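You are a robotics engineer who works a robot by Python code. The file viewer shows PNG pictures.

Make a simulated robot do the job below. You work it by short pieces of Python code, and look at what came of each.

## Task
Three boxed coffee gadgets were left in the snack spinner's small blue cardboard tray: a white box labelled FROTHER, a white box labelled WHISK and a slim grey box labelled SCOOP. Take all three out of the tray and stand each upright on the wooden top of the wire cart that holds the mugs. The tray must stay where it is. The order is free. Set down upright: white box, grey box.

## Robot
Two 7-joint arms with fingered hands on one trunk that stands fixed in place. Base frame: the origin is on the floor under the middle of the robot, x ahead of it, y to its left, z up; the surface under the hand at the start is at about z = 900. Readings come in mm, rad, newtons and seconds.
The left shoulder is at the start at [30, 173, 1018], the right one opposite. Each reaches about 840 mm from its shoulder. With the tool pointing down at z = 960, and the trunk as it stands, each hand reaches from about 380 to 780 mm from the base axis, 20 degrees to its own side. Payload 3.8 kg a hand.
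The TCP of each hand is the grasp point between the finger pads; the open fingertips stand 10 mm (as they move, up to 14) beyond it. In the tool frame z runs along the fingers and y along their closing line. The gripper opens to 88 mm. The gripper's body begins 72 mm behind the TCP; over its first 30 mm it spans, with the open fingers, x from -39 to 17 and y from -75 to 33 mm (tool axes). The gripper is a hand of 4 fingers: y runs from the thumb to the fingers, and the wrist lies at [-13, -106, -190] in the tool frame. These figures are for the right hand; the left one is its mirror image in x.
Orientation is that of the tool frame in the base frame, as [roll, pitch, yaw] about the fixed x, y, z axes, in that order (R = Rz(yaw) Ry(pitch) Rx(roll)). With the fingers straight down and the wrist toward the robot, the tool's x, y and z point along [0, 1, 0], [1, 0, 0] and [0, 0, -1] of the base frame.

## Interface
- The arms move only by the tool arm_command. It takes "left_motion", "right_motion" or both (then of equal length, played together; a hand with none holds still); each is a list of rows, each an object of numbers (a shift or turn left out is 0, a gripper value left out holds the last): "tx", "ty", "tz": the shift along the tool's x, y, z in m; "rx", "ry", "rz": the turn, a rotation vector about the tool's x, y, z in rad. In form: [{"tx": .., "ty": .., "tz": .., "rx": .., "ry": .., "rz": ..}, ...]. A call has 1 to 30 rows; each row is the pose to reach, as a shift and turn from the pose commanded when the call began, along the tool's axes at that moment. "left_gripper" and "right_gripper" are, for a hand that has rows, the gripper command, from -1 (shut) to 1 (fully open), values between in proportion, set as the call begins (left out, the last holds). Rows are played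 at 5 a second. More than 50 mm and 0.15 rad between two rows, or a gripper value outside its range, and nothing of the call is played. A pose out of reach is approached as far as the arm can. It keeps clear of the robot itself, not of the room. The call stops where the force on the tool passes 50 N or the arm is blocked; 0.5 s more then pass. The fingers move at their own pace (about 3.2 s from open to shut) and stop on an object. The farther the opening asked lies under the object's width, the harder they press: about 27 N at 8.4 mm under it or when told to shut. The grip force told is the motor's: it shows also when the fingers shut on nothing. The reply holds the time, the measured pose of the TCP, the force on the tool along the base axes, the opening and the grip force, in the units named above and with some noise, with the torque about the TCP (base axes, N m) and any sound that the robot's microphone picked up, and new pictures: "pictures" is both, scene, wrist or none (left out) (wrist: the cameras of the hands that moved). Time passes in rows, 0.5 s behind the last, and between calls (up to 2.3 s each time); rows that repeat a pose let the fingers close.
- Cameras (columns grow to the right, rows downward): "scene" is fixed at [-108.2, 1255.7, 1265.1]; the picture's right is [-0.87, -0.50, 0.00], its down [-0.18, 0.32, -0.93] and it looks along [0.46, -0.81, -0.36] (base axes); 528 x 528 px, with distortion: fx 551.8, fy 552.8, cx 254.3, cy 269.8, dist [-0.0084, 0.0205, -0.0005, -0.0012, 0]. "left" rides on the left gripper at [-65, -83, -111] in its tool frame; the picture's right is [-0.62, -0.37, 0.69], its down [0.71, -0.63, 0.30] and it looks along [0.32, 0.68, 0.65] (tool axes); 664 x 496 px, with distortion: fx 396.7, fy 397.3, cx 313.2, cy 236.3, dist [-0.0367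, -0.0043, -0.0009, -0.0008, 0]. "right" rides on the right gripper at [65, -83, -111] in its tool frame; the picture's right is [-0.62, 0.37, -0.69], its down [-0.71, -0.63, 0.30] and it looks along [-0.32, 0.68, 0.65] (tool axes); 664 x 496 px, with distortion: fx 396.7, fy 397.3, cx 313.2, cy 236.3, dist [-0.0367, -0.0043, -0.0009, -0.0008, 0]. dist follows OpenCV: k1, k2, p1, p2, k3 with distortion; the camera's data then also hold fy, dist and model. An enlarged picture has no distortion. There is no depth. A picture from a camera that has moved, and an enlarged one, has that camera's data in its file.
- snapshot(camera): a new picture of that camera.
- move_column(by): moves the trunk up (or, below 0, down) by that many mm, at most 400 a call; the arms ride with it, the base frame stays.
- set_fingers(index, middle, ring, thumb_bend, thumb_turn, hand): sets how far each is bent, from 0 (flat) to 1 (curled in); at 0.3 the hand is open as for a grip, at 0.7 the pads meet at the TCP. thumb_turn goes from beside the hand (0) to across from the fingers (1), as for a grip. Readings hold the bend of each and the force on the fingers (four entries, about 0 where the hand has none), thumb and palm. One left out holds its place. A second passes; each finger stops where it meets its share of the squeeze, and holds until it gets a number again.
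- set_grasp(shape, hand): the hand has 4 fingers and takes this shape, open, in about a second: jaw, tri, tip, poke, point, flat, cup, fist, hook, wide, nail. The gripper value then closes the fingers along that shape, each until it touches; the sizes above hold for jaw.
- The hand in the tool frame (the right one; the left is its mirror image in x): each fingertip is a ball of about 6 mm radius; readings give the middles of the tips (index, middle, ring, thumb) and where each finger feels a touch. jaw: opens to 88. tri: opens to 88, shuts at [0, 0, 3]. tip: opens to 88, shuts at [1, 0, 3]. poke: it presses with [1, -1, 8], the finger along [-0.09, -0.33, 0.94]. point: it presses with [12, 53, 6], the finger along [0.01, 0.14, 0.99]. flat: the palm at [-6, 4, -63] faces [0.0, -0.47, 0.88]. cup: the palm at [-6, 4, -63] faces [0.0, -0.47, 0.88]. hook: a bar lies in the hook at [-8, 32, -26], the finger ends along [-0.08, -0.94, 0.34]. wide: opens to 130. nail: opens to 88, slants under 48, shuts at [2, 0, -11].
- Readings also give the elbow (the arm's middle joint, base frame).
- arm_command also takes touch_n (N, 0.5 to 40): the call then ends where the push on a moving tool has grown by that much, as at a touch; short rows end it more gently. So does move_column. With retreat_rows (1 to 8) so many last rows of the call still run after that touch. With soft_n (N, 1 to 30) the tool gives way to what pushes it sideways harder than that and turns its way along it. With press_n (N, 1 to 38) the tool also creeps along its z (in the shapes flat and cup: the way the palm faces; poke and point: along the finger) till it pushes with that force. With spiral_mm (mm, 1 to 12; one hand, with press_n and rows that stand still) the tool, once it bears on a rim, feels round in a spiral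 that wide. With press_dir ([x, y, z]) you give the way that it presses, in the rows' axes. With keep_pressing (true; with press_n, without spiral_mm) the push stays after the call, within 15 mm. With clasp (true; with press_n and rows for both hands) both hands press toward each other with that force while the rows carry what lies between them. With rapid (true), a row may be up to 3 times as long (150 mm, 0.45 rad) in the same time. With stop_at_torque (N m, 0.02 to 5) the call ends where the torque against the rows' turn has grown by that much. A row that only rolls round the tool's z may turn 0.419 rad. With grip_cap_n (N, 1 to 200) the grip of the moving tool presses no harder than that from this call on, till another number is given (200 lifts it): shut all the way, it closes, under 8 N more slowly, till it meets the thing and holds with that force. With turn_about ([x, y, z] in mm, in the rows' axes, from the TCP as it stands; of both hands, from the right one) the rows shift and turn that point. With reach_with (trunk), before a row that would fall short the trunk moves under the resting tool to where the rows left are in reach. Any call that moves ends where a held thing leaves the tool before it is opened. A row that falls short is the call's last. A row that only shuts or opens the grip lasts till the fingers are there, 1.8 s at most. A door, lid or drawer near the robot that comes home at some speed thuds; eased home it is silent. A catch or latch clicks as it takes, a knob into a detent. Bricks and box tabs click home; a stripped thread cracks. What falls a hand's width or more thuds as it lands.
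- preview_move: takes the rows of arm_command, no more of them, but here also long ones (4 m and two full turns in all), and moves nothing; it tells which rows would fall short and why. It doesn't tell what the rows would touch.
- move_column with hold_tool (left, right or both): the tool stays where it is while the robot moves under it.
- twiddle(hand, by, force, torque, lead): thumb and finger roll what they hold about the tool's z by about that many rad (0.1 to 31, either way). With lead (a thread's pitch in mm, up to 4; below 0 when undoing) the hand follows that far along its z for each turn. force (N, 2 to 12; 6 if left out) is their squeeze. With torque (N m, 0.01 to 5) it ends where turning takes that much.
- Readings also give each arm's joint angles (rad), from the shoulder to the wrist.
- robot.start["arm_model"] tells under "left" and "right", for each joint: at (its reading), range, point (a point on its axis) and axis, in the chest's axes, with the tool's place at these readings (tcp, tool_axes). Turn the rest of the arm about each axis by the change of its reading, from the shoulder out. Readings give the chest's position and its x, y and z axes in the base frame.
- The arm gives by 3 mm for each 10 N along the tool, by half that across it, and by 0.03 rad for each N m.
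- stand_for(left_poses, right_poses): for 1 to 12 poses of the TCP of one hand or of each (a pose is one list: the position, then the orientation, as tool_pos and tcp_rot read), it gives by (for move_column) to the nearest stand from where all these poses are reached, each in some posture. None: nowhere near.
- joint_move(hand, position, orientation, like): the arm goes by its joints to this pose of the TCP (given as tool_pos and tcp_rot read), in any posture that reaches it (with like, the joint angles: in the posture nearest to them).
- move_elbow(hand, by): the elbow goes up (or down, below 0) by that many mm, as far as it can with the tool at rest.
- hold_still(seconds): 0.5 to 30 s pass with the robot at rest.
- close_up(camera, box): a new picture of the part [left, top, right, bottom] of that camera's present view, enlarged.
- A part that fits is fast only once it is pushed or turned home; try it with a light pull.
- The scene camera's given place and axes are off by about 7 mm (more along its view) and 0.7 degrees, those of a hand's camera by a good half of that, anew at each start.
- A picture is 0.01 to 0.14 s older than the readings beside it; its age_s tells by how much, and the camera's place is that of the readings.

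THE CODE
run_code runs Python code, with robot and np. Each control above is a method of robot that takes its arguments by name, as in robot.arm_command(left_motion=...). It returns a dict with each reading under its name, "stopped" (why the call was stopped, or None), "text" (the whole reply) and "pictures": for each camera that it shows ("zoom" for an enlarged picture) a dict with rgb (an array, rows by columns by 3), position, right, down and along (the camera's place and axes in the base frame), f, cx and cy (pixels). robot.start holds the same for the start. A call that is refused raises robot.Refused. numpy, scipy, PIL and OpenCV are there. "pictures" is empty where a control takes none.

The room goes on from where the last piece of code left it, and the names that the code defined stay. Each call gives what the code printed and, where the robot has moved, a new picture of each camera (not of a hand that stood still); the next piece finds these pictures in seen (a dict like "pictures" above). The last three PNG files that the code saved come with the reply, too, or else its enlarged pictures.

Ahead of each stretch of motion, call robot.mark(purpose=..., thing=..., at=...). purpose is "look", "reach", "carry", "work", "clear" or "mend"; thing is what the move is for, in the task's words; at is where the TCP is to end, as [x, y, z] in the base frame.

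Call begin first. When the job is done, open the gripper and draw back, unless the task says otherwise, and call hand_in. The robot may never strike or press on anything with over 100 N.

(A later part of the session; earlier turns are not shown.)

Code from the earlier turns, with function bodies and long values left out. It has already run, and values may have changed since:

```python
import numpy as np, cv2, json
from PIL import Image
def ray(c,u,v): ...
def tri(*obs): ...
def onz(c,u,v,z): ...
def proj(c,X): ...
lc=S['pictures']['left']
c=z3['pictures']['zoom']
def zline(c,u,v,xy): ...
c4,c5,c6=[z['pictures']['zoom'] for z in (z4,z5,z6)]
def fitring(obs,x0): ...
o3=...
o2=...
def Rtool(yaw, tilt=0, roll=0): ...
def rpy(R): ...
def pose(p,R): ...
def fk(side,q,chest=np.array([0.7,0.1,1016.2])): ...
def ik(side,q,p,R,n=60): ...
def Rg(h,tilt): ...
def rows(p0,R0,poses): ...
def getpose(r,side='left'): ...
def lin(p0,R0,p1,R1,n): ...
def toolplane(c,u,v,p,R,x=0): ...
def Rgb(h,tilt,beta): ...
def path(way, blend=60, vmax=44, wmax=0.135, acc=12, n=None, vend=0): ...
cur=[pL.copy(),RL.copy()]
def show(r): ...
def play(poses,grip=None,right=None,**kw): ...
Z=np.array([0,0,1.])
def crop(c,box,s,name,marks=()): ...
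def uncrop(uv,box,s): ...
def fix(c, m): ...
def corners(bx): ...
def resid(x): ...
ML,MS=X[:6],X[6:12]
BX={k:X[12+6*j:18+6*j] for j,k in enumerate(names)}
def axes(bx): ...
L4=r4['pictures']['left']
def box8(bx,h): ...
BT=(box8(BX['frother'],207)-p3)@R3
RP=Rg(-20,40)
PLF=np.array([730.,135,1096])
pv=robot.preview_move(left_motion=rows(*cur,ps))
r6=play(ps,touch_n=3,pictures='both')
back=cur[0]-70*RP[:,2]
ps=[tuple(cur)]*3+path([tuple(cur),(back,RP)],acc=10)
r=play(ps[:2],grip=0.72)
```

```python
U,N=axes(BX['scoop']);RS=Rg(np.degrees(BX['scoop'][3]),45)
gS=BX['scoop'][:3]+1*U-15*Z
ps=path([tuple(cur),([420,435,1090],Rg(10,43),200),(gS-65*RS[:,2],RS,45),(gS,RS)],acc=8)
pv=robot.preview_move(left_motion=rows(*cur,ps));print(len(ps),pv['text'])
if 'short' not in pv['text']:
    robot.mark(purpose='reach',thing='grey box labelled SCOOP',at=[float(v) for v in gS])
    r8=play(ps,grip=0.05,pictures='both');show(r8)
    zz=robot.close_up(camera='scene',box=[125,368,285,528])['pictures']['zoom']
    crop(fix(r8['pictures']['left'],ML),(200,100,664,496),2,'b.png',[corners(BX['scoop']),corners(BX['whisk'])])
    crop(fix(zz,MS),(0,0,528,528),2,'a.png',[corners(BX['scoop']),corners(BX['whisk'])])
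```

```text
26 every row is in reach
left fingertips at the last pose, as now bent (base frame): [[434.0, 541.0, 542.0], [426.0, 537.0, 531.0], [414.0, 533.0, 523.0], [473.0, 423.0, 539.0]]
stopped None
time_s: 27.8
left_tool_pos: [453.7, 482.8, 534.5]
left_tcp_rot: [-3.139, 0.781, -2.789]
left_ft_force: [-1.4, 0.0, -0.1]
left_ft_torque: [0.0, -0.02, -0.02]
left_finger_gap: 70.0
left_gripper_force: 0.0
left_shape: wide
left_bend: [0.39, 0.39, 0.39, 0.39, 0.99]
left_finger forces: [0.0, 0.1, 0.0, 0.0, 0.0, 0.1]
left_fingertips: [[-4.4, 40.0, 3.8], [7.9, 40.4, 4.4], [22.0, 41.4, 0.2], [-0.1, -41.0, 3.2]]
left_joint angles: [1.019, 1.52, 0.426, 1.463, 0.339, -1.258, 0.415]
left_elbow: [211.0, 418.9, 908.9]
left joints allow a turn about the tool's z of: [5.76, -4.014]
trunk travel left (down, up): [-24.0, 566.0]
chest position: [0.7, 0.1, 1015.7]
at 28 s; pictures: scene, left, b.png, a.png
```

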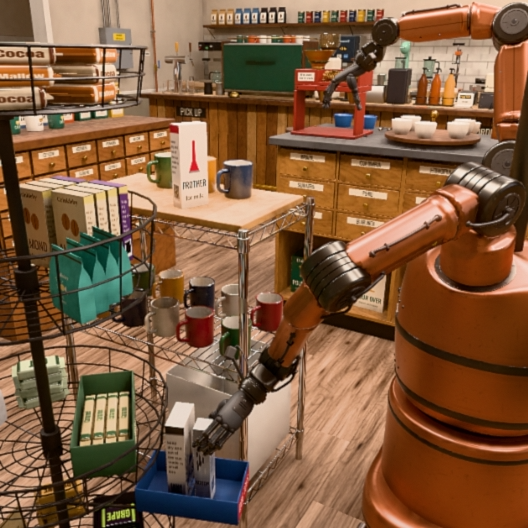

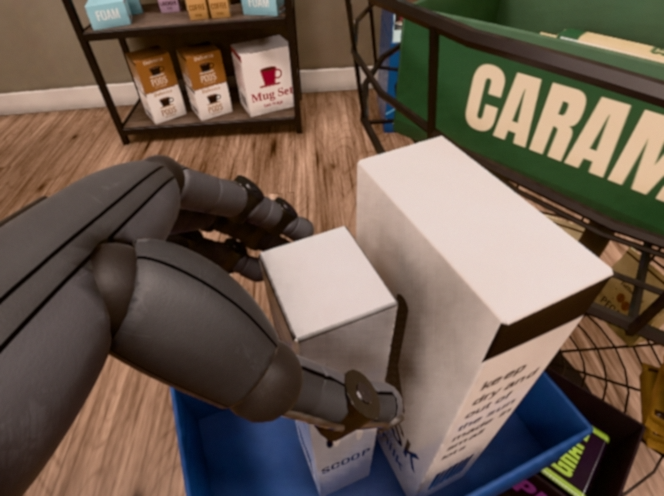

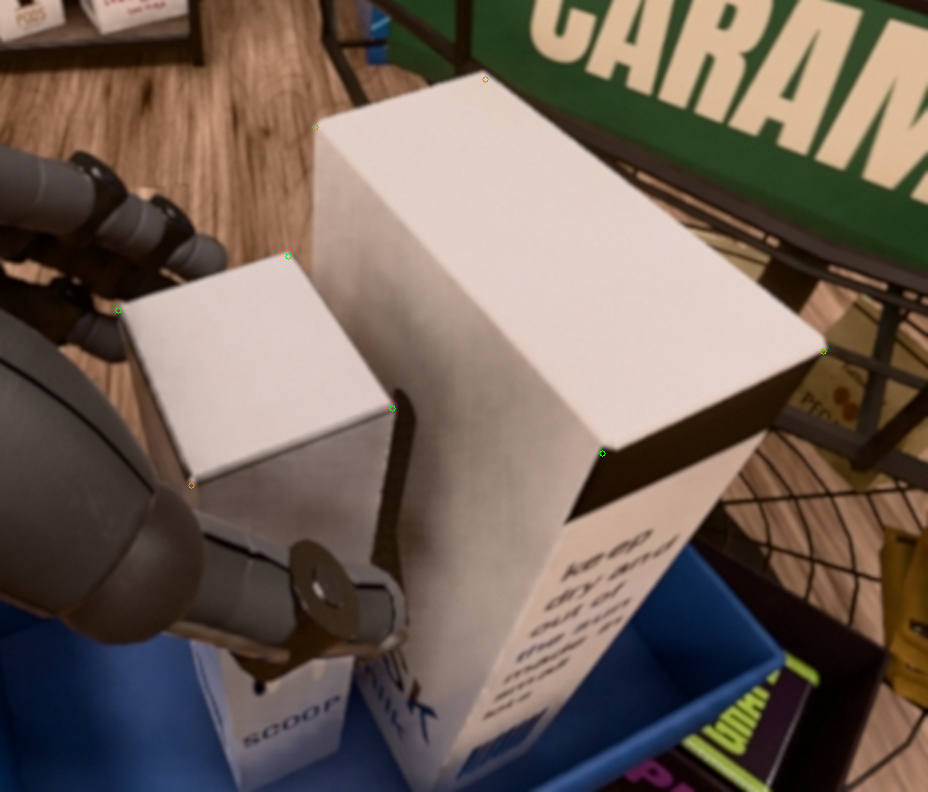

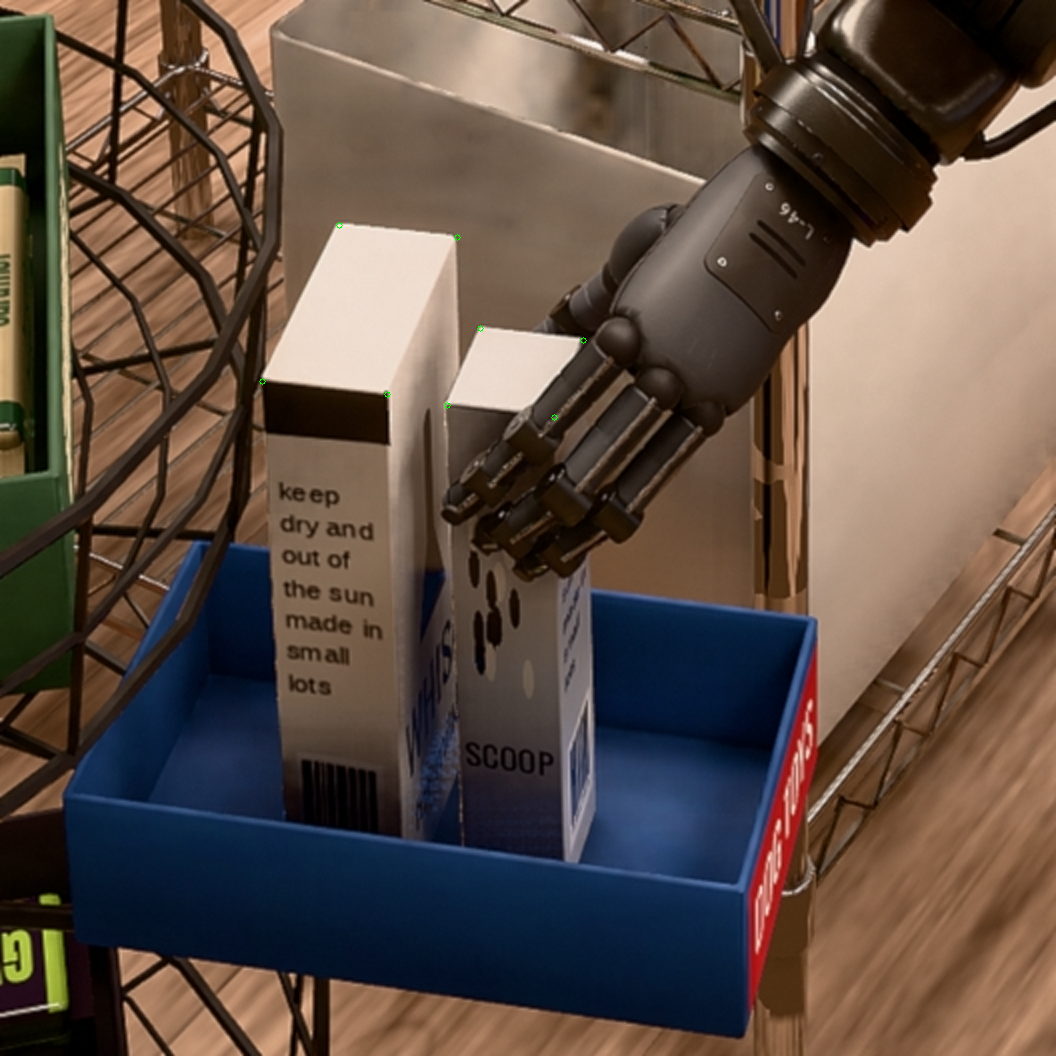

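```python
L8=r8['pictures']['left']
r9=play([(gS,RS)]*2,grip=-1,grip_cap_n=12,pictures='both');show(r9)
p9,R9=getpose(r9)
zz=robot.close_up(camera='scene',box=[125,368,285,528])['pictures']['zoom']
crop(fix(r9['pictures']['left'],ML),(200,100,664,496),2,'b.png',[box8(BX['scoop'],192),box8(BX['whisk'],207)])
crop(fix(zz,MS),(0,0,528,528),2,'a.png',[corners(BX['scoop']),corners(BX['whisk'])])
```

```text
stopped None
time_s: 30.3
left_tool_pos: [453.9, 482.7, 534.1]
left_tcp_rot: [-3.139, 0.781, -2.789]
left_ft_force: [0.4, -0.2, 0.2]
left_mean force: [-0.09, 0.0, 0.07]
left_ft_torque: [0.0, -0.02, 0.01]
left_finger_gap: 32.6
left_gripper_force: 12.1
left_shape: wide
left_bend: [0.57, 0.57, 0.57, 0.55, 1.0]
left_finger forces: [6.8, 3.6, 1.1, 0.1, 11.5, 0.1]
left_fingertips: [[-4.8, 19.2, 3.7], [8.9, 20.1, 2.9], [23.3, 20.4, 0.0], [0.5, -27.2, 2.4]]
left_touch: [[-4.8, 16.6, 4.0], [8.9, 15.2, 3.0], [23.0, 15.3, 0.0], [0.4, -22.8, 1.7]]
left_joint angles: [1.019, 1.522, 0.426, 1.463, 0.339, -1.258, 0.415]
left_elbow: [212.7, 419.1, 910.4]
left joints allow a turn about the tool's z of: [5.76, -4.014]
trunk travel left (down, up): [-24.0, 566.0]
chest position: [0.8, 0.1, 1015.7]
at 30 s; pictures: scene, left, b.png, a.png
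```

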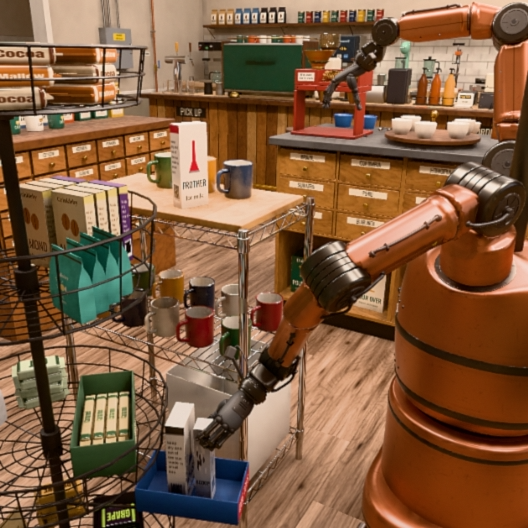

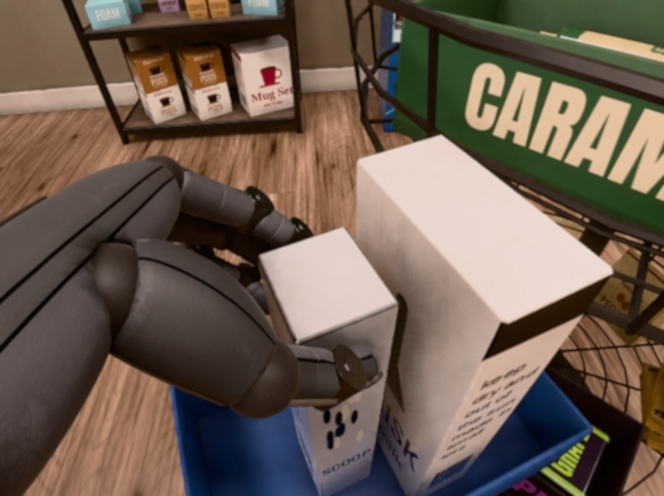

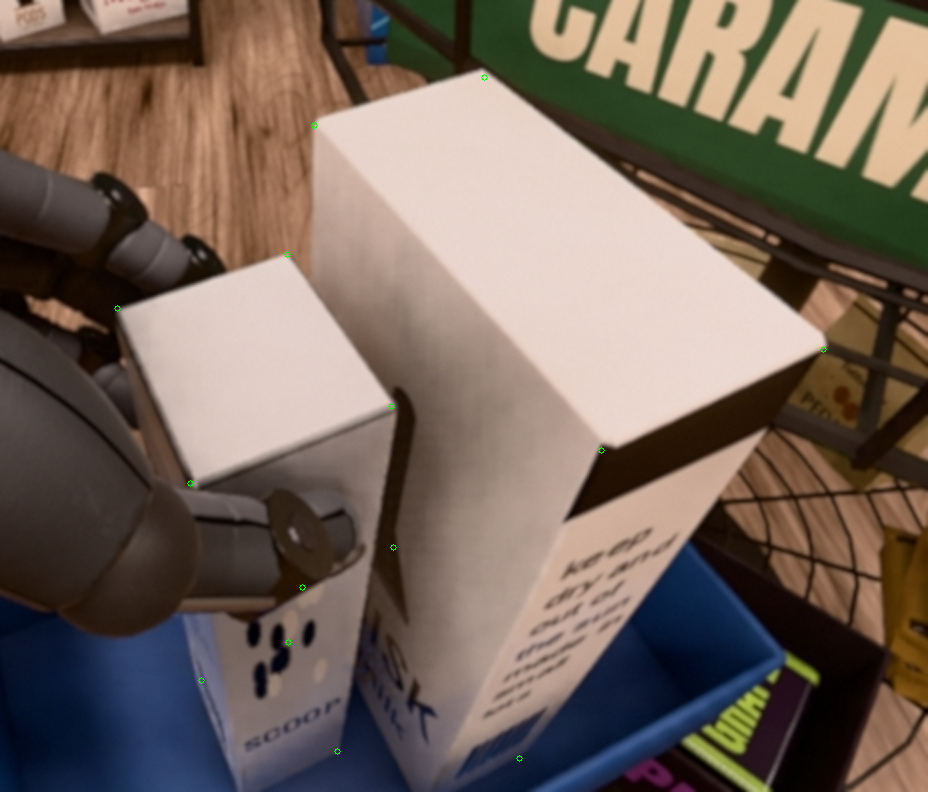

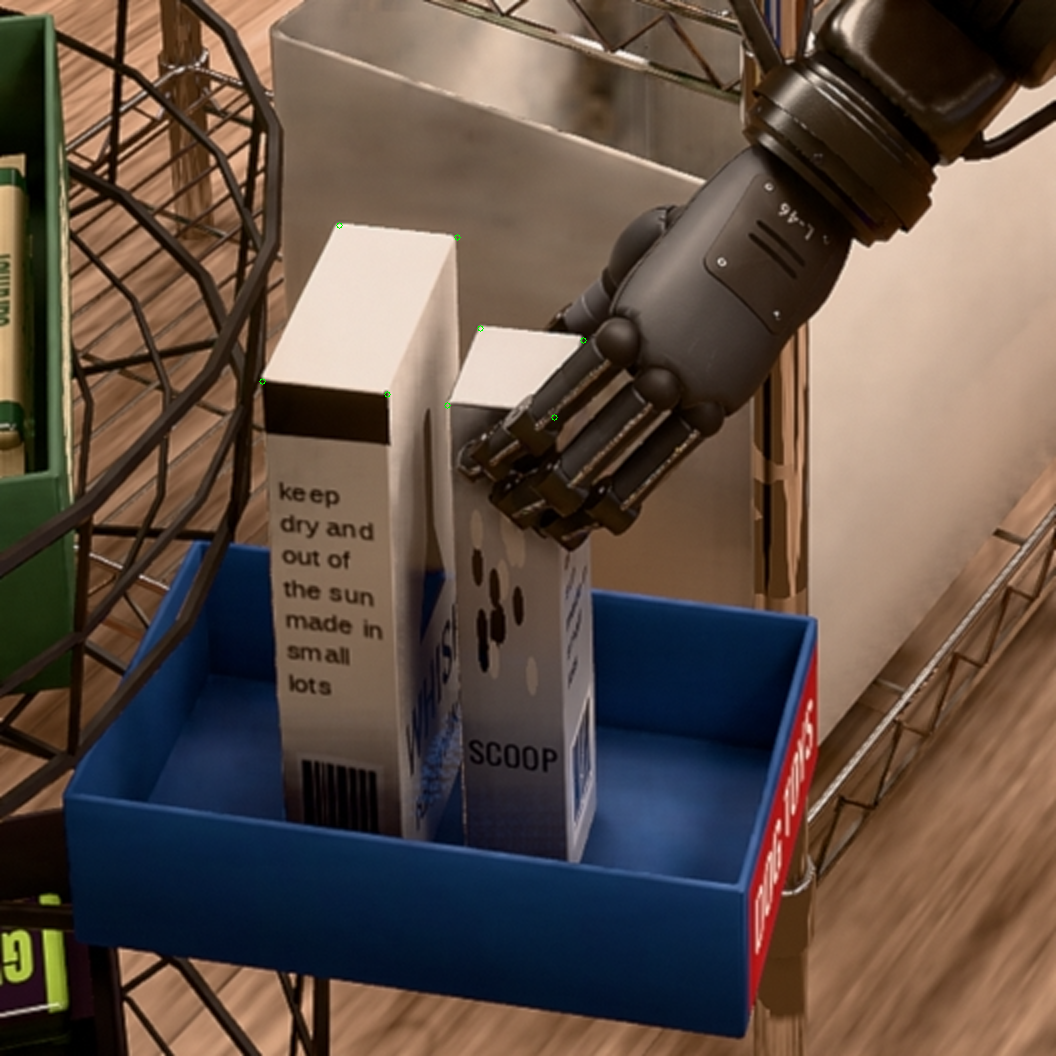

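```python
BTS=(box8(BX['scoop'],191)-p9)@R9
RP=Rg(-20,45);PLS=np.array([653.,135,1073])
ps=path([tuple(cur),(gS+130*Z-14*U,RS,50),([425,435,1115],Rg(8,45),170),([653,135,1115],RP,25),([653,135,1091],RP)],acc=8)
pv=robot.preview_move(left_motion=rows(*cur,ps));print(len(ps),pv['text'])
if 'short' not in pv['text']:
    robot.mark(purpose='carry',thing='grey box labelled SCOOP',at=[float(v) for v in PLS])
    r10=play(ps,pictures='both');show(r10)
    p10,R10=getpose(r10)
    zz=robot.close_up(camera='scene',box=[150,90,280,220])['pictures']['zoom']
    crop(fix(zz,MS),(0,0,528,528),2,'a.png',[p10+BTS@R10.T])
    crop(fix(r10['pictures']['left'],ML),(200,100,664,496),2,'b.png',[p10+BTS@R10.T])
```

```text
27 every row is in reach
left fingertips at the last pose, as now bent (base frame): [[666.0, 151.0, 1088.0], [656.0, 155.0, 1079.0], [645.0, 160.0, 1071.0], [646.0, 109.0, 1086.0]]
stopped None
time_s: 36.3
left_tool_pos: [651.8, 134.3, 1085.6]
left_tcp_rot: [-3.139, 0.779, 2.797]
left_ft_force: [0.0, -0.1, -1.2]
left_ft_torque: [-0.03, 0.01, -0.02]
left_finger_gap: 32.6
left_gripper_force: 11.8
left_shape: wide
left_bend: [0.58, 0.57, 0.57, 0.55, 1.0]
left_finger forces: [6.8, 4.1, 1.0, 0.0, 11.7, 0.0]
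left_fingertips: [[-5.5, 19.9, 4.2], [8.9, 20.1, 2.9], [23.3, 20.4, 0.0], [0.5, -27.2, 2.4]]
left_touch: [[-5.0, 16.1, 3.1], [9.0, 16.8, 3.4], [22.9, 15.8, -0.5], [-0.4, -23.1, 1.7]]
left_joint angles: [0.305, 0.761, 1.018, 1.508, 1.271, -1.332, -0.635]
left_elbow: [262.6, 288.9, 1210.1]
left joints allow a turn about the tool's z of: [3.665, -1.396]
trunk travel left (down, up): [-24.0, 566.0]
chest position: [0.8, -0.0, 1016.0]
at 36 s; pictures: scene, left, a.png, b.png
```

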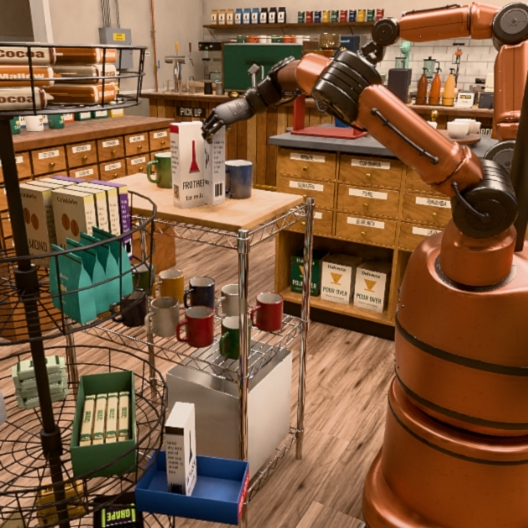

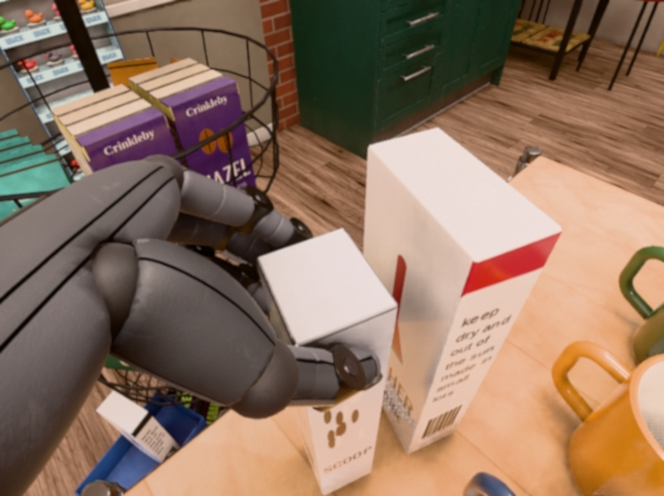

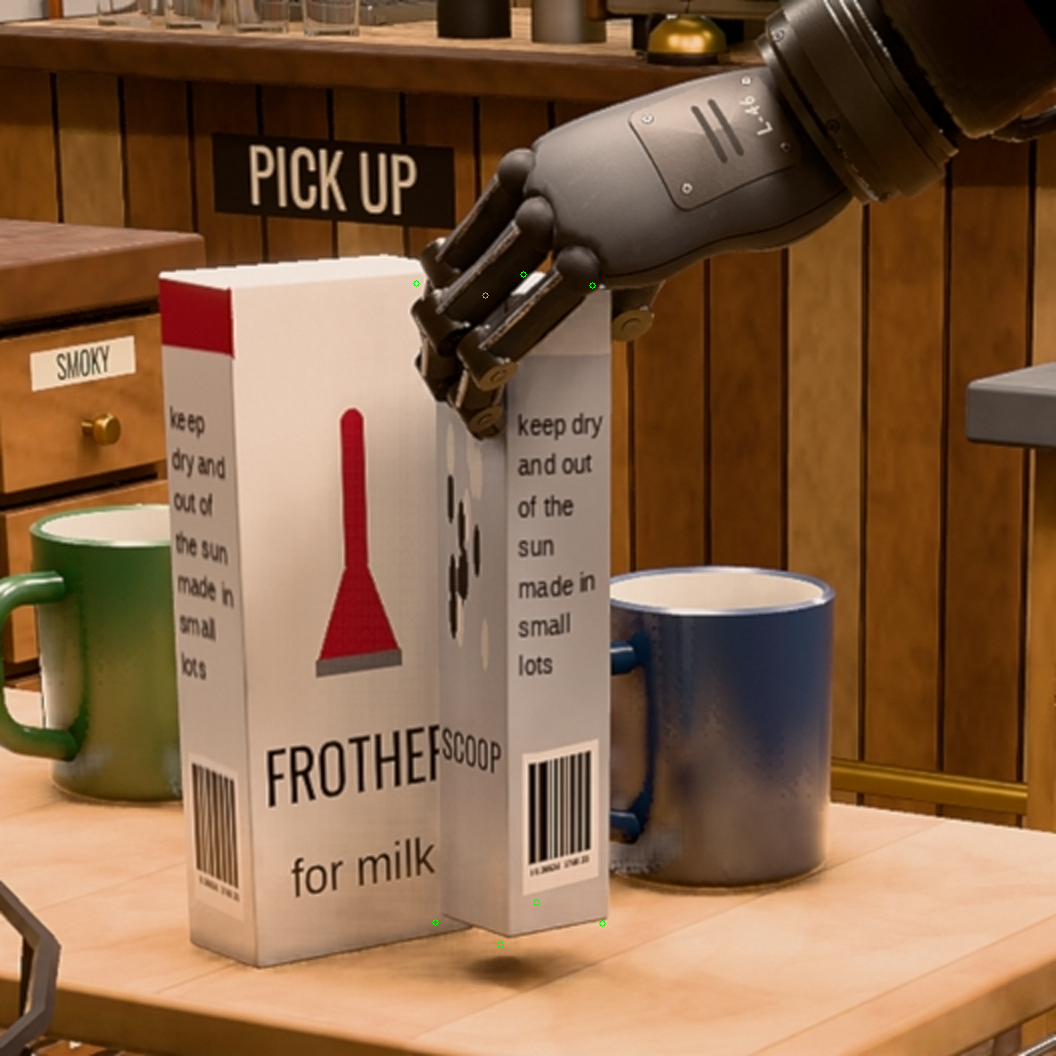

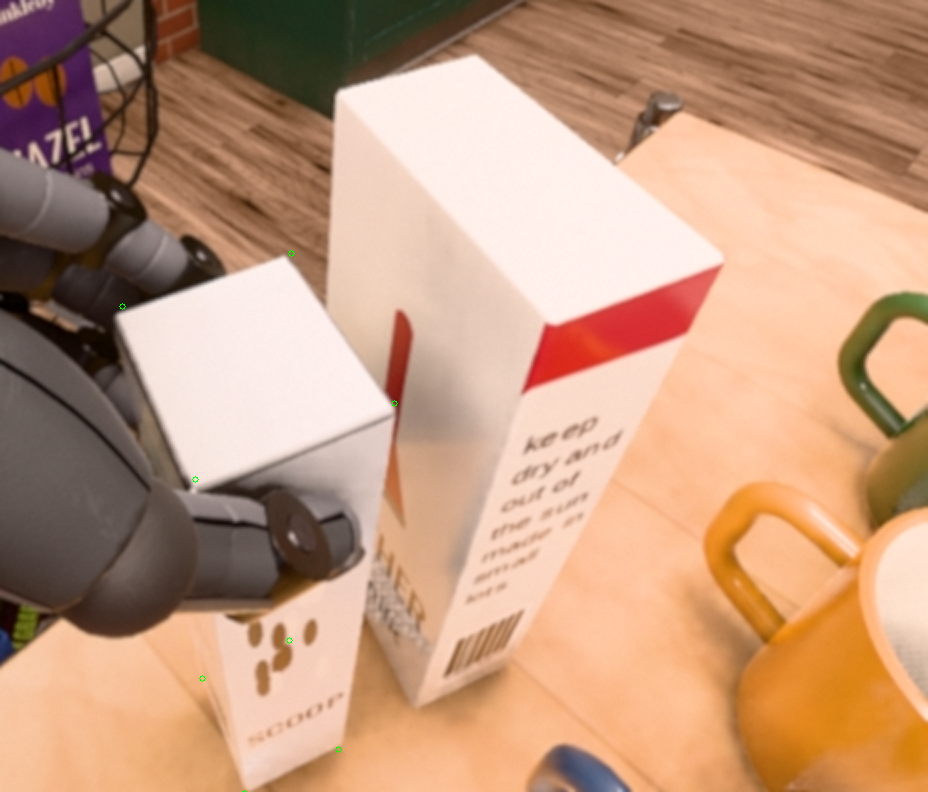

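```python
ps=[(np.array([653.,135,z]),RP) for z in (1087,1084,1082,1080.5,1079,1077.5,1076,1074.5,1073,1071.5,1070,1068.5,1067,1065.5)]
r11=play(ps,touch_n=2,pictures='both');show(r11)
zz=robot.close_up(camera='scene',box=[150,90,280,220])
```

```text
stopped stopped in row 10 (left hand): the force on the tool changed by as much as was asked; the commanded pose now lies on the row's line, as far along as the tool got
time_s: 38.8
left_tool_pos: [652.7, 134.5, 1071.0]
left_tcp_rot: [-3.139, 0.779, 2.797]
left_ft_force: [0.1, -0.6, -0.1]
left_ft_torque: [-0.02, 0.03, -0.01]
left_finger_gap: 32.6
left_gripper_force: 12.1
left_shape: wide
left_bend: [0.58, 0.57, 0.57, 0.55, 1.0]
left_finger forces: [6.8, 4.2, 0.9, 0.0, 11.8, 0.1]
left_fingertips: [[-5.5, 19.9, 4.2], [8.9, 20.1, 2.9], [23.3, 20.4, 0.0], [0.5, -27.2, 2.4]]
left_touch: [[-4.9, 15.8, 2.7], [8.4, 16.2, 2.6], [23.3, 16.1, 0.0], [0.4, -22.9, 1.9]]
left_joint angles: [0.314, 0.771, 1.0, 1.536, 1.25, -1.316, -0.599]
left_elbow: [263.8, 290.0, 1206.2]
left joints allow a turn about the tool's z of: [3.665, -1.571]
trunk travel left (down, up): [-24.0, 566.0]
chest position: [0.7, -0.0, 1016.0]
stopped in row 10 (left hand): the force on the tool changed by as much as was asked; the commanded pose now lies on the row's line, as far along as the tool got
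at 39 s; pictures: scene, left, 059_zoom.png
```

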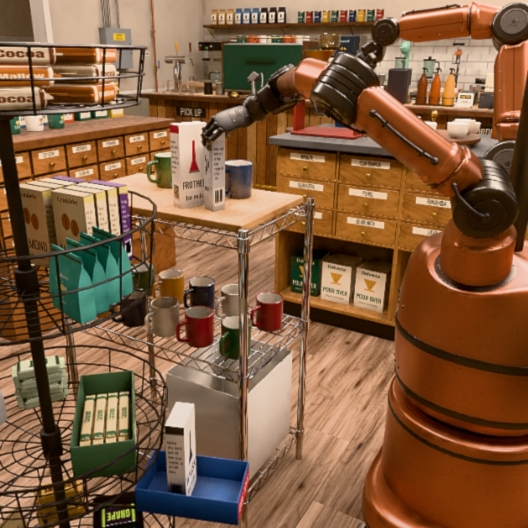

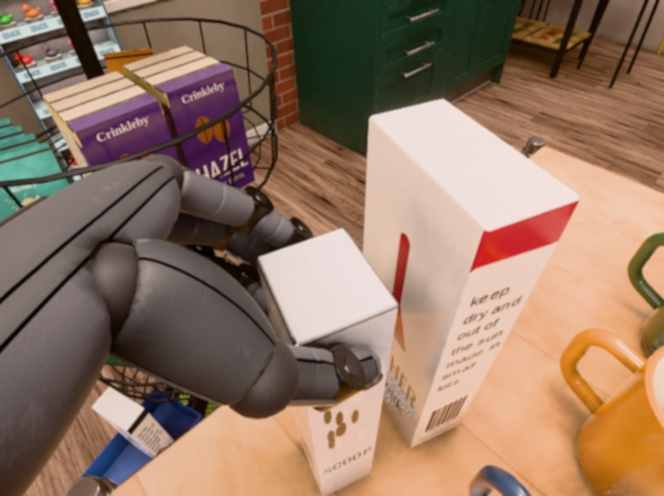

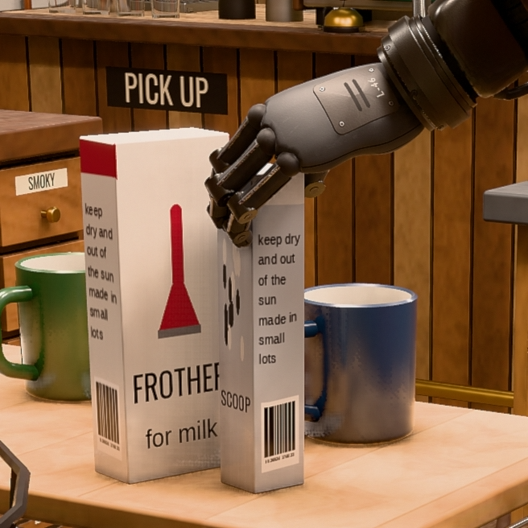

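```python
cur[0],cur[1]=np.array(r11['left_tool_pos'],float),RP
back=cur[0]-80*RP[:,2]
robot.mark(purpose='clear',thing='grey box labelled SCOOP',at=[float(v) for v in back])
r=play([tuple(cur)]*2,grip=0.05);print(r['left_finger_gap'],r['left_finger forces'],r['left_tool_pos'],r['time_s'],r['stopped'])
if r['left_finger_gap']>60:
    r12=play(path([tuple(cur),(back,RP)],acc=10),grip=0.68,pictures='both');show(r12);print(cur[0],rpy(cur[1]).round(3).tolist())
    zz=robot.close_up(camera='scene',box=[150,90,280,220])['pictures']['zoom']
    Image.fromarray(zz['rgb']).save('a.png')
crop(fix(L8,ML),(320,0,664,360),3,'b.png')
crop(fix(L4,ML),(380,0,664,460),2,'c.png')
```

```text
70.5 [0.1, 0.0, 0.1, 0.0, 0.0, 0.1] [652.8, 134.5, 1071.2] 40.2 None
stopped None
time_s: 41.9
left_tool_pos: [600.2, 153.8, 1127.0]
left_tcp_rot: [-3.139, 0.781, 2.797]
left_ft_force: [-0.7, 0.3, -0.4]
left_ft_torque: [0.01, 0.02, 0.0]
left_finger_gap: 109.5
left_gripper_force: 0.1
left_shape: wide
left_bend: [0.23, 0.23, 0.21, 0.0, 1.0]
left_finger forces: [0.0, 0.0, 0.1, 0.1, 0.1, 0.1]
left_fingertips: [[-4.8, 60.7, -3.6], [9.3, 61.7, -3.4], [23.8, 61.0, -6.5], [0.6, -61.6, -4.8]]
left_joint angles: [0.424, 0.562, 1.101, 1.667, 1.407, -1.319, -0.634]
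left_elbow: [211.0, 310.0, 1249.5]
left joints allow a turn about the tool's z of: [4.538, -4.712]
trunk travel left (down, up): [-24.0, 566.0]
chest position: [0.8, -0.0, 1016.0]
[ 599.5  153.8 1127.6] [3.142, 0.785, 2.793]
at 42 s; pictures: scene, left, a.png, b.png, c.png
```

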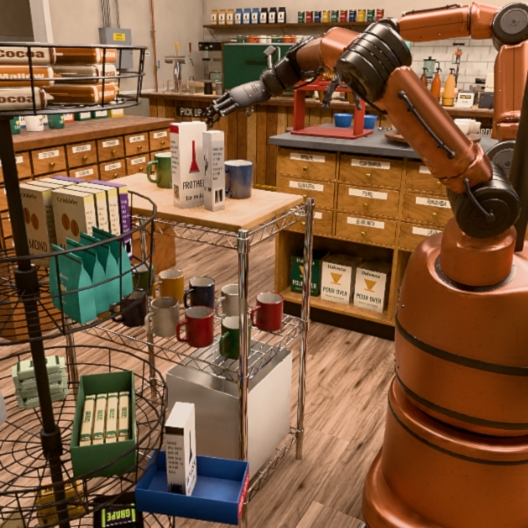

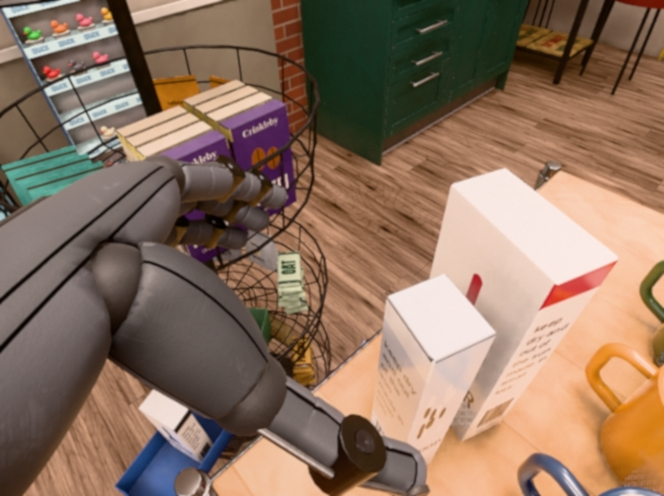

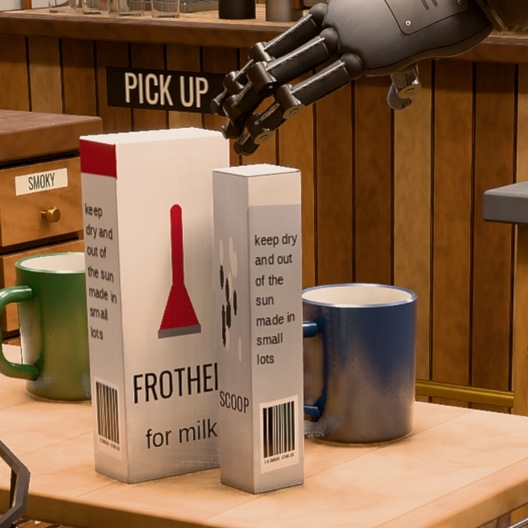

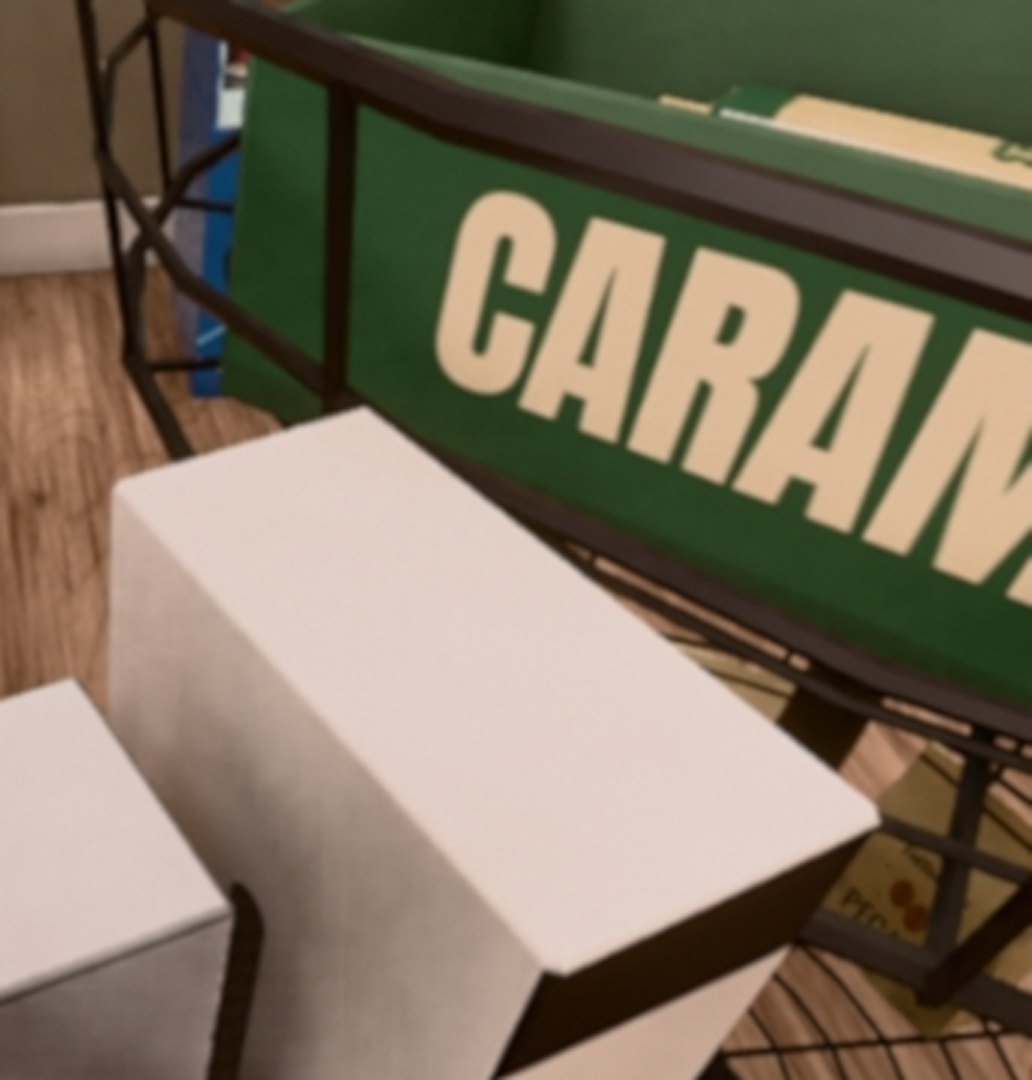

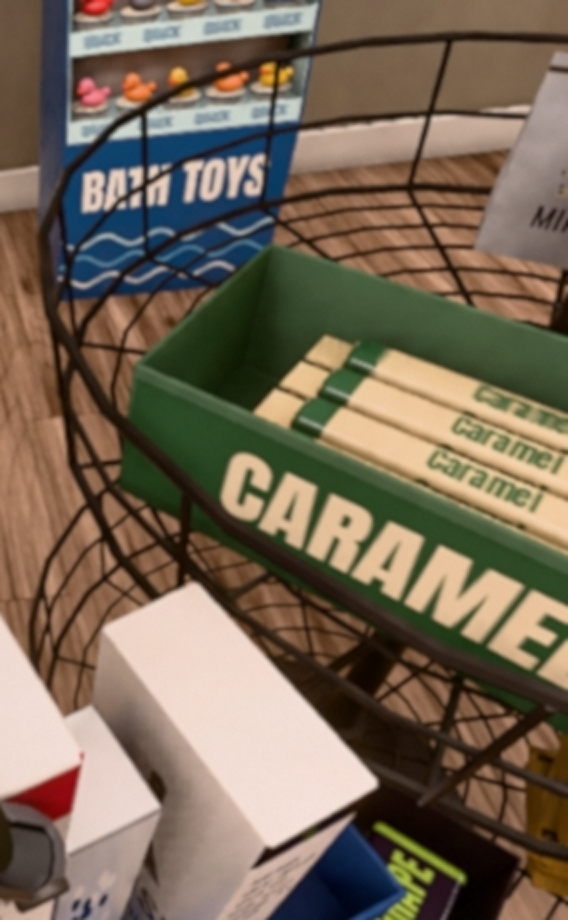

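```python
F8=fix(L8,ML);F4=fix(L4,ML);C6=fix(c6,MS)
u8=lambda uv:(F8,*uncrop(uv,(320,0),3));u4=lambda uv:(F4,*uncrop(uv,(380,0),2))
print('spoke top',tri(u8((345,68)),u4((189,487))),'spoke mid',tri(u8((336,393)),u4((185,555))))
top=[u8(p) for p in [(220,15),(345,65),(450,108),(700,182),(1000,272)]]+[u4(p) for p in [(450,38),(277,57),(143,110),(70,175),(48,250),(60,330),(105,405),(189,487),(330,595),(440,660),(555,705)]]+[(C6,u,v) for cc,u,v in o2 if cc is c6]
mid=[u8(p) for p in [(105,165),(185,285),(336,393),(450,470),(700,590),(1000,712)]]+[u4(p) for p in [(428,118),(272,135),(144,190),(80,430),(135,505),(185,555),(300,655),(480,760)]]
rt=fitring(top,[718,650,612,236]);rm=fitring(mid,[718,650,560,226]);print(rt,rm)
LC=fix(lc,ML);C5=fix(c5,MS)
r3_=fitring([((C5 if cc is c5 else LC),u,v) for cc,u,v in o3],[724,640,1000,240]);print(r3_)
def dring(P,rg): return np.hypot(np.hypot(P[:,0]-rg[0],P[:,1]-rg[1])-rg[3],P[:,2]-rg[2])
U,N=axes(BX['whisk'])
print('box corners to rings',dring(corners(BX['whisk']),rt[0]),dring(corners(BX['whisk']),rm[0]),np.hypot(*(corners(BX['whisk'])[:,:2]-rt[0][:2]).T))
hp=np.array([[-5,61,-4],[-6,62,-18],[-7,56,-38],[-9,30,-68],[-5,45,4],[-6,49,-12],[-7,48,-34],[0,-61,-5],[0,-49,1],[-10,0,-90],[-65,-83,-111]]);hr=np.array([7,9,10,10,7,9,10,7,7,14,30])
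for tilt in (40,45,50):
    RW=Rg(np.degrees(BX['whisk'][3]),tilt);gW=BX['whisk'][:3]+4*U-15*Z
    P=gW+hp@RW.T
    print(tilt,dring(P,rt[0])-hr-3,dring(P,rm[0])-hr-3,'wrist',gW+RW@[13,-106,-190])
```

```text
spoke top (array([499.3, 545.8, 611.3]), [0.18079143326985384, 0.1807914332698663]) spoke mid (array([507.5, 554.1, 563.6]), [0.489258399189595, 0.4892583991896415])
(array([712.2, 645. , 611.3, 235.5]), array([0.6, 3.7, 0.6, 5.4, 3. , 3.2, 1.4, 0.6, 0.9, 2.6, 2.3, 2.1, 2.6,
       3.8, 8.4, 2.4, 5.4, 2.1, 2.3, 2.6, 4.4, 1.9, 0.9, 0.6])) (array([711.9, 651.9, 563.1, 228. ]), array([ 4.9,  3.5,  5.4,  1.9,  4.3,  5.8,  4. ,  1.6,  4.3,  1.3,  4. ,
        6.3,  4.7, 14.2]))
(array([ 712. ,  646.5, 1000.5,  234.5]), array([0.5, 1.4, 0.2, 0.3, 1.2, 0.7, 2. , 1.3, 2.1, 0.5, 4.3, 1.3, 1.3]))
box corners to rings [47.2 68.9 55.4 44.5] [29.3 65.  44.1  6.3] [252.2 288.4 269.1 229.9]
40 [43.3 32.3 24.8 34.8 49.  35.7 25.5 59.9 58.8 51.2 63.9] [  7.9  14.4  31.2  61.9   7.3  10.7  28.   45.7  37.7  83.7 108.9] wrist [420.7 351.3 689.4]
45 [43.3 33.5 28.1 39.9 48.5 36.3 28.4 60.3 58.7 56.4 69.5] [  8.4  15.7  32.8  63.7   7.   11.7  29.6  46.   37.7  85.7 112.8] wrist [410.  347.3 677.3]
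50 [43.4 34.8 31.5 44.8 47.9 37.  31.3 60.7 58.7 61.5 75. ] [  9.   16.9  34.4  65.5   6.7  12.8  31.1  46.3  37.6  87.7 116.4] wrist [400.3 343.6 664.4]
at 42 s; pictures: none, as the robot has not moved
```

```python
RW=Rg(np.degrees(BX['whisk'][3]),42);gW=BX['whisk'][:3]+4*U-13.5*Z
ps=path([tuple(cur),([420,435,1080],Rg(10,43),200),(gW-75*RW[:,2],RW,45),(gW,RW)],acc=7)
pv=robot.preview_move(left_motion=rows(*cur,ps));print(len(ps),pv['text'],gW)
if 'short' not in pv['text']:
    robot.mark(purpose='reach',thing='white box labelled WHISK',at=[float(v) for v in gW])
    r13=play(ps,pictures='both');show(r13)
    zz=robot.close_up(camera='scene',box=[125,368,285,528])['pictures']['zoom']
    crop(fix(r13['pictures']['left'],ML),(200,100,664,496),2,'b.png',[corners(BX['whisk'])])
    crop(fix(zz,MS),(0,0,528,528),2,'a.png',[corners(BX['whisk'])])
```

```text
25 every row is in reach
left fingertips at the last pose, as now bent (base frame): [[487.0, 554.0, 561.0], [478.0, 552.0, 551.0], [465.0, 547.0, 543.0], [526.0, 439.0, 558.0]] [507.1 497.  553.7]
stopped None
time_s: 47.3
left_tool_pos: [505.4, 499.5, 553.4]
left_tcp_rot: [-3.14, 0.731, -2.782]
left_ft_force: [-0.6, 0.2, 0.7]
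left_ft_torque: [0.0, -0.04, -0.01]
left_finger_gap: 109.5
left_gripper_force: 0.0
left_shape: wide
left_bend: [0.23, 0.23, 0.21, 0.0, 1.0]
left_finger forces: [0.0, 0.1, 0.1, 0.0, 0.1, 0.0]
left_fingertips: [[-4.8, 60.7, -3.6], [9.3, 61.7, -3.4], [23.8, 61.0, -6.5], [0.6, -61.6, -4.8]]
left_joint angles: [0.939, 1.518, 0.485, 1.281, 0.492, -1.147, 0.232]
left_elbow: [235.4, 404.4, 920.3]
left joints allow a turn about the tool's z of: [6.283, -4.189]
trunk travel left (down, up): [-24.0, 566.0]
chest position: [0.5, 0.6, 1019.6]
at 47 s; pictures: scene, left, b.png, a.png
```

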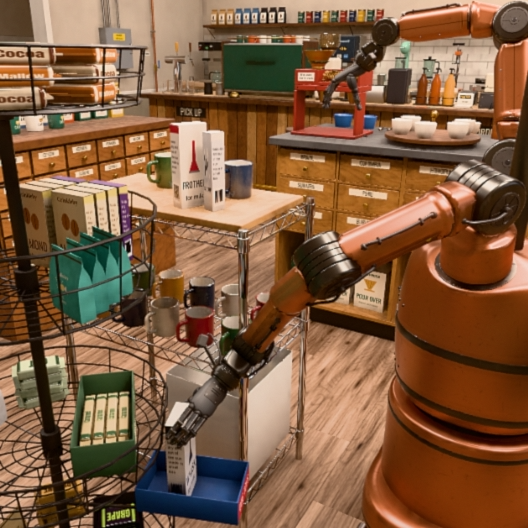

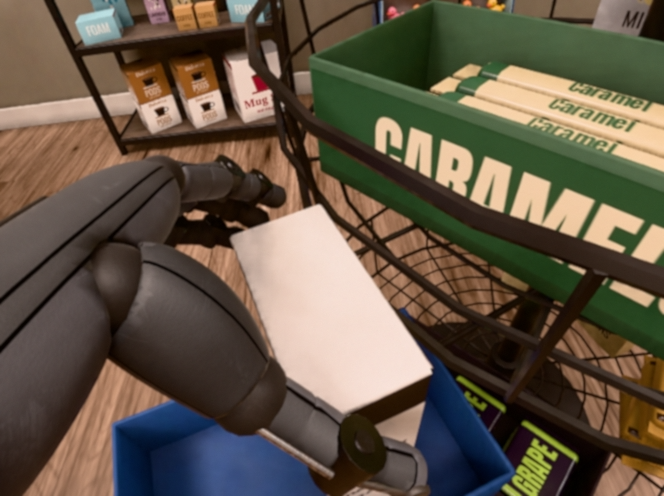

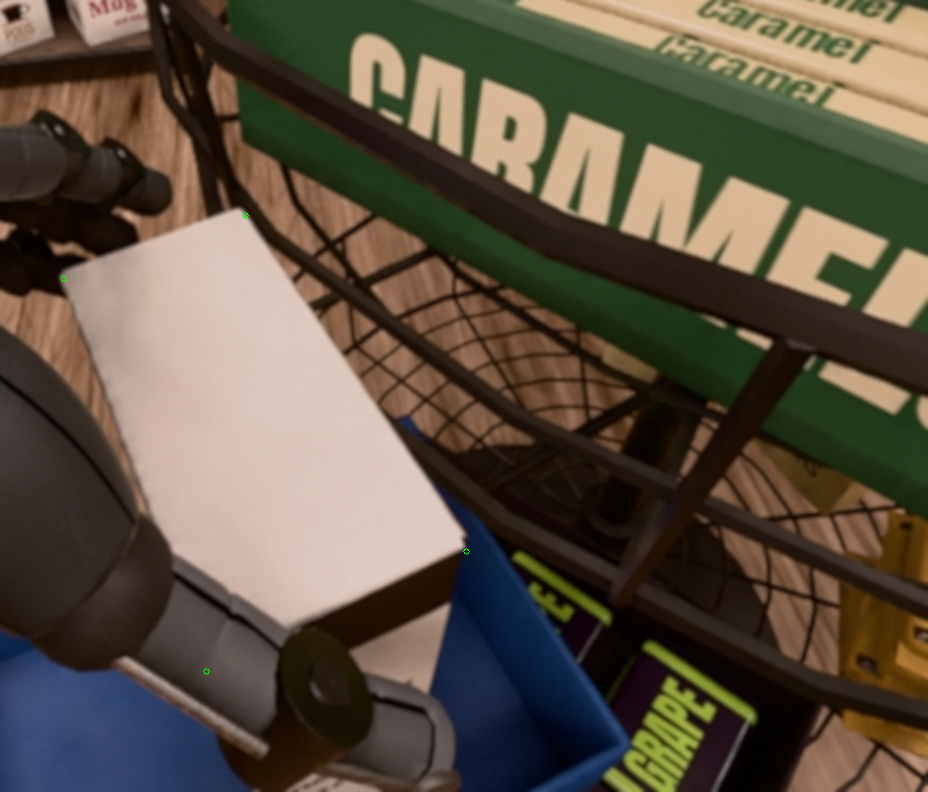

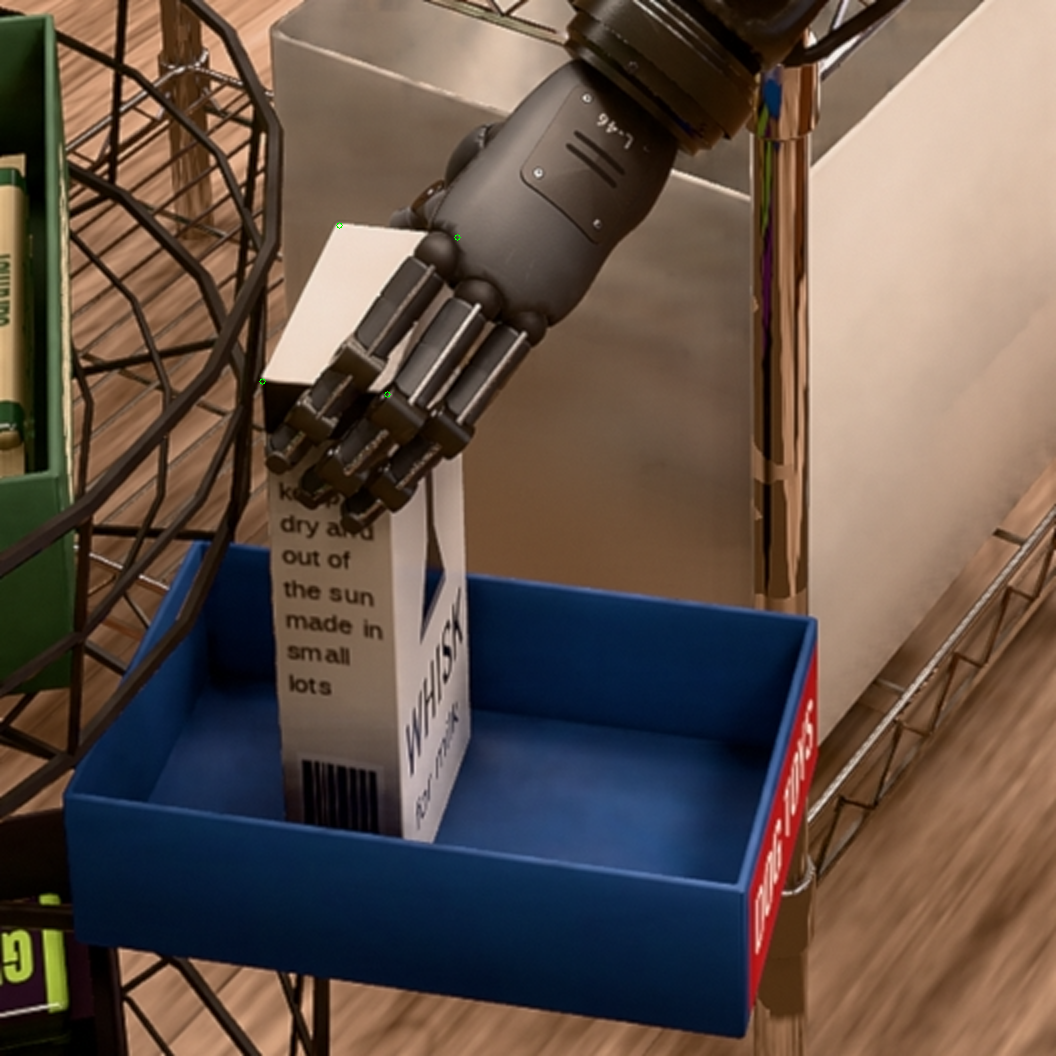

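```python
r14=play([(gW,RW)]*2,grip=-1,grip_cap_n=15,pictures='both');show(r14)
p14,R14=getpose(r14)
zz=robot.close_up(camera='scene',box=[125,368,285,528])['pictures']['zoom']
crop(fix(r14['pictures']['left'],ML),(200,100,664,496),2,'b.png',[corners(BX['whisk'])])
crop(fix(zz,MS),(0,0,528,528),2,'a.png',[corners(BX['whisk'])])
```

```text
stopped None
time_s: 49.4
left_tool_pos: [505.7, 500.5, 556.0]
left_tcp_rot: [-3.14, 0.733, -2.779]
left_ft_force: [-1.4, 0.1, 3.7]
left_mean force: [-0.38, 0.11, 1.11]
left_ft_torque: [-0.21, -0.02, 0.03]
left_finger_gap: 96.2
left_gripper_force: 14.5
left_shape: wide
left_bend: [0.32, 0.39, 0.39, 0.28, 1.0]
left_finger forces: [10.0, 2.5, 0.6, 0.0, 13.4, 0.1]
left_fingertips: [[-5.3, 46.2, 1.9], [9.0, 39.8, 3.1], [23.0, 40.5, 1.1], [-1.7, -55.6, -2.8]]
left_touch: [[-4.9, 35.8, -11.9], [8.8, 36.0, 3.8], [22.8, 34.7, 1.7], [1.4, -46.1, -18.3]]
left_joint angles: [0.941, 1.513, 0.487, 1.286, 0.496, -1.147, 0.234]
left_elbow: [235.6, 404.4, 922.8]
left joints allow a turn about the tool's z of: [6.283, -4.189]
trunk travel left (down, up): [-24.0, 566.0]
chest position: [0.2, 0.5, 1019.6]
at 49 s; pictures: scene, left, b.png, a.png
```

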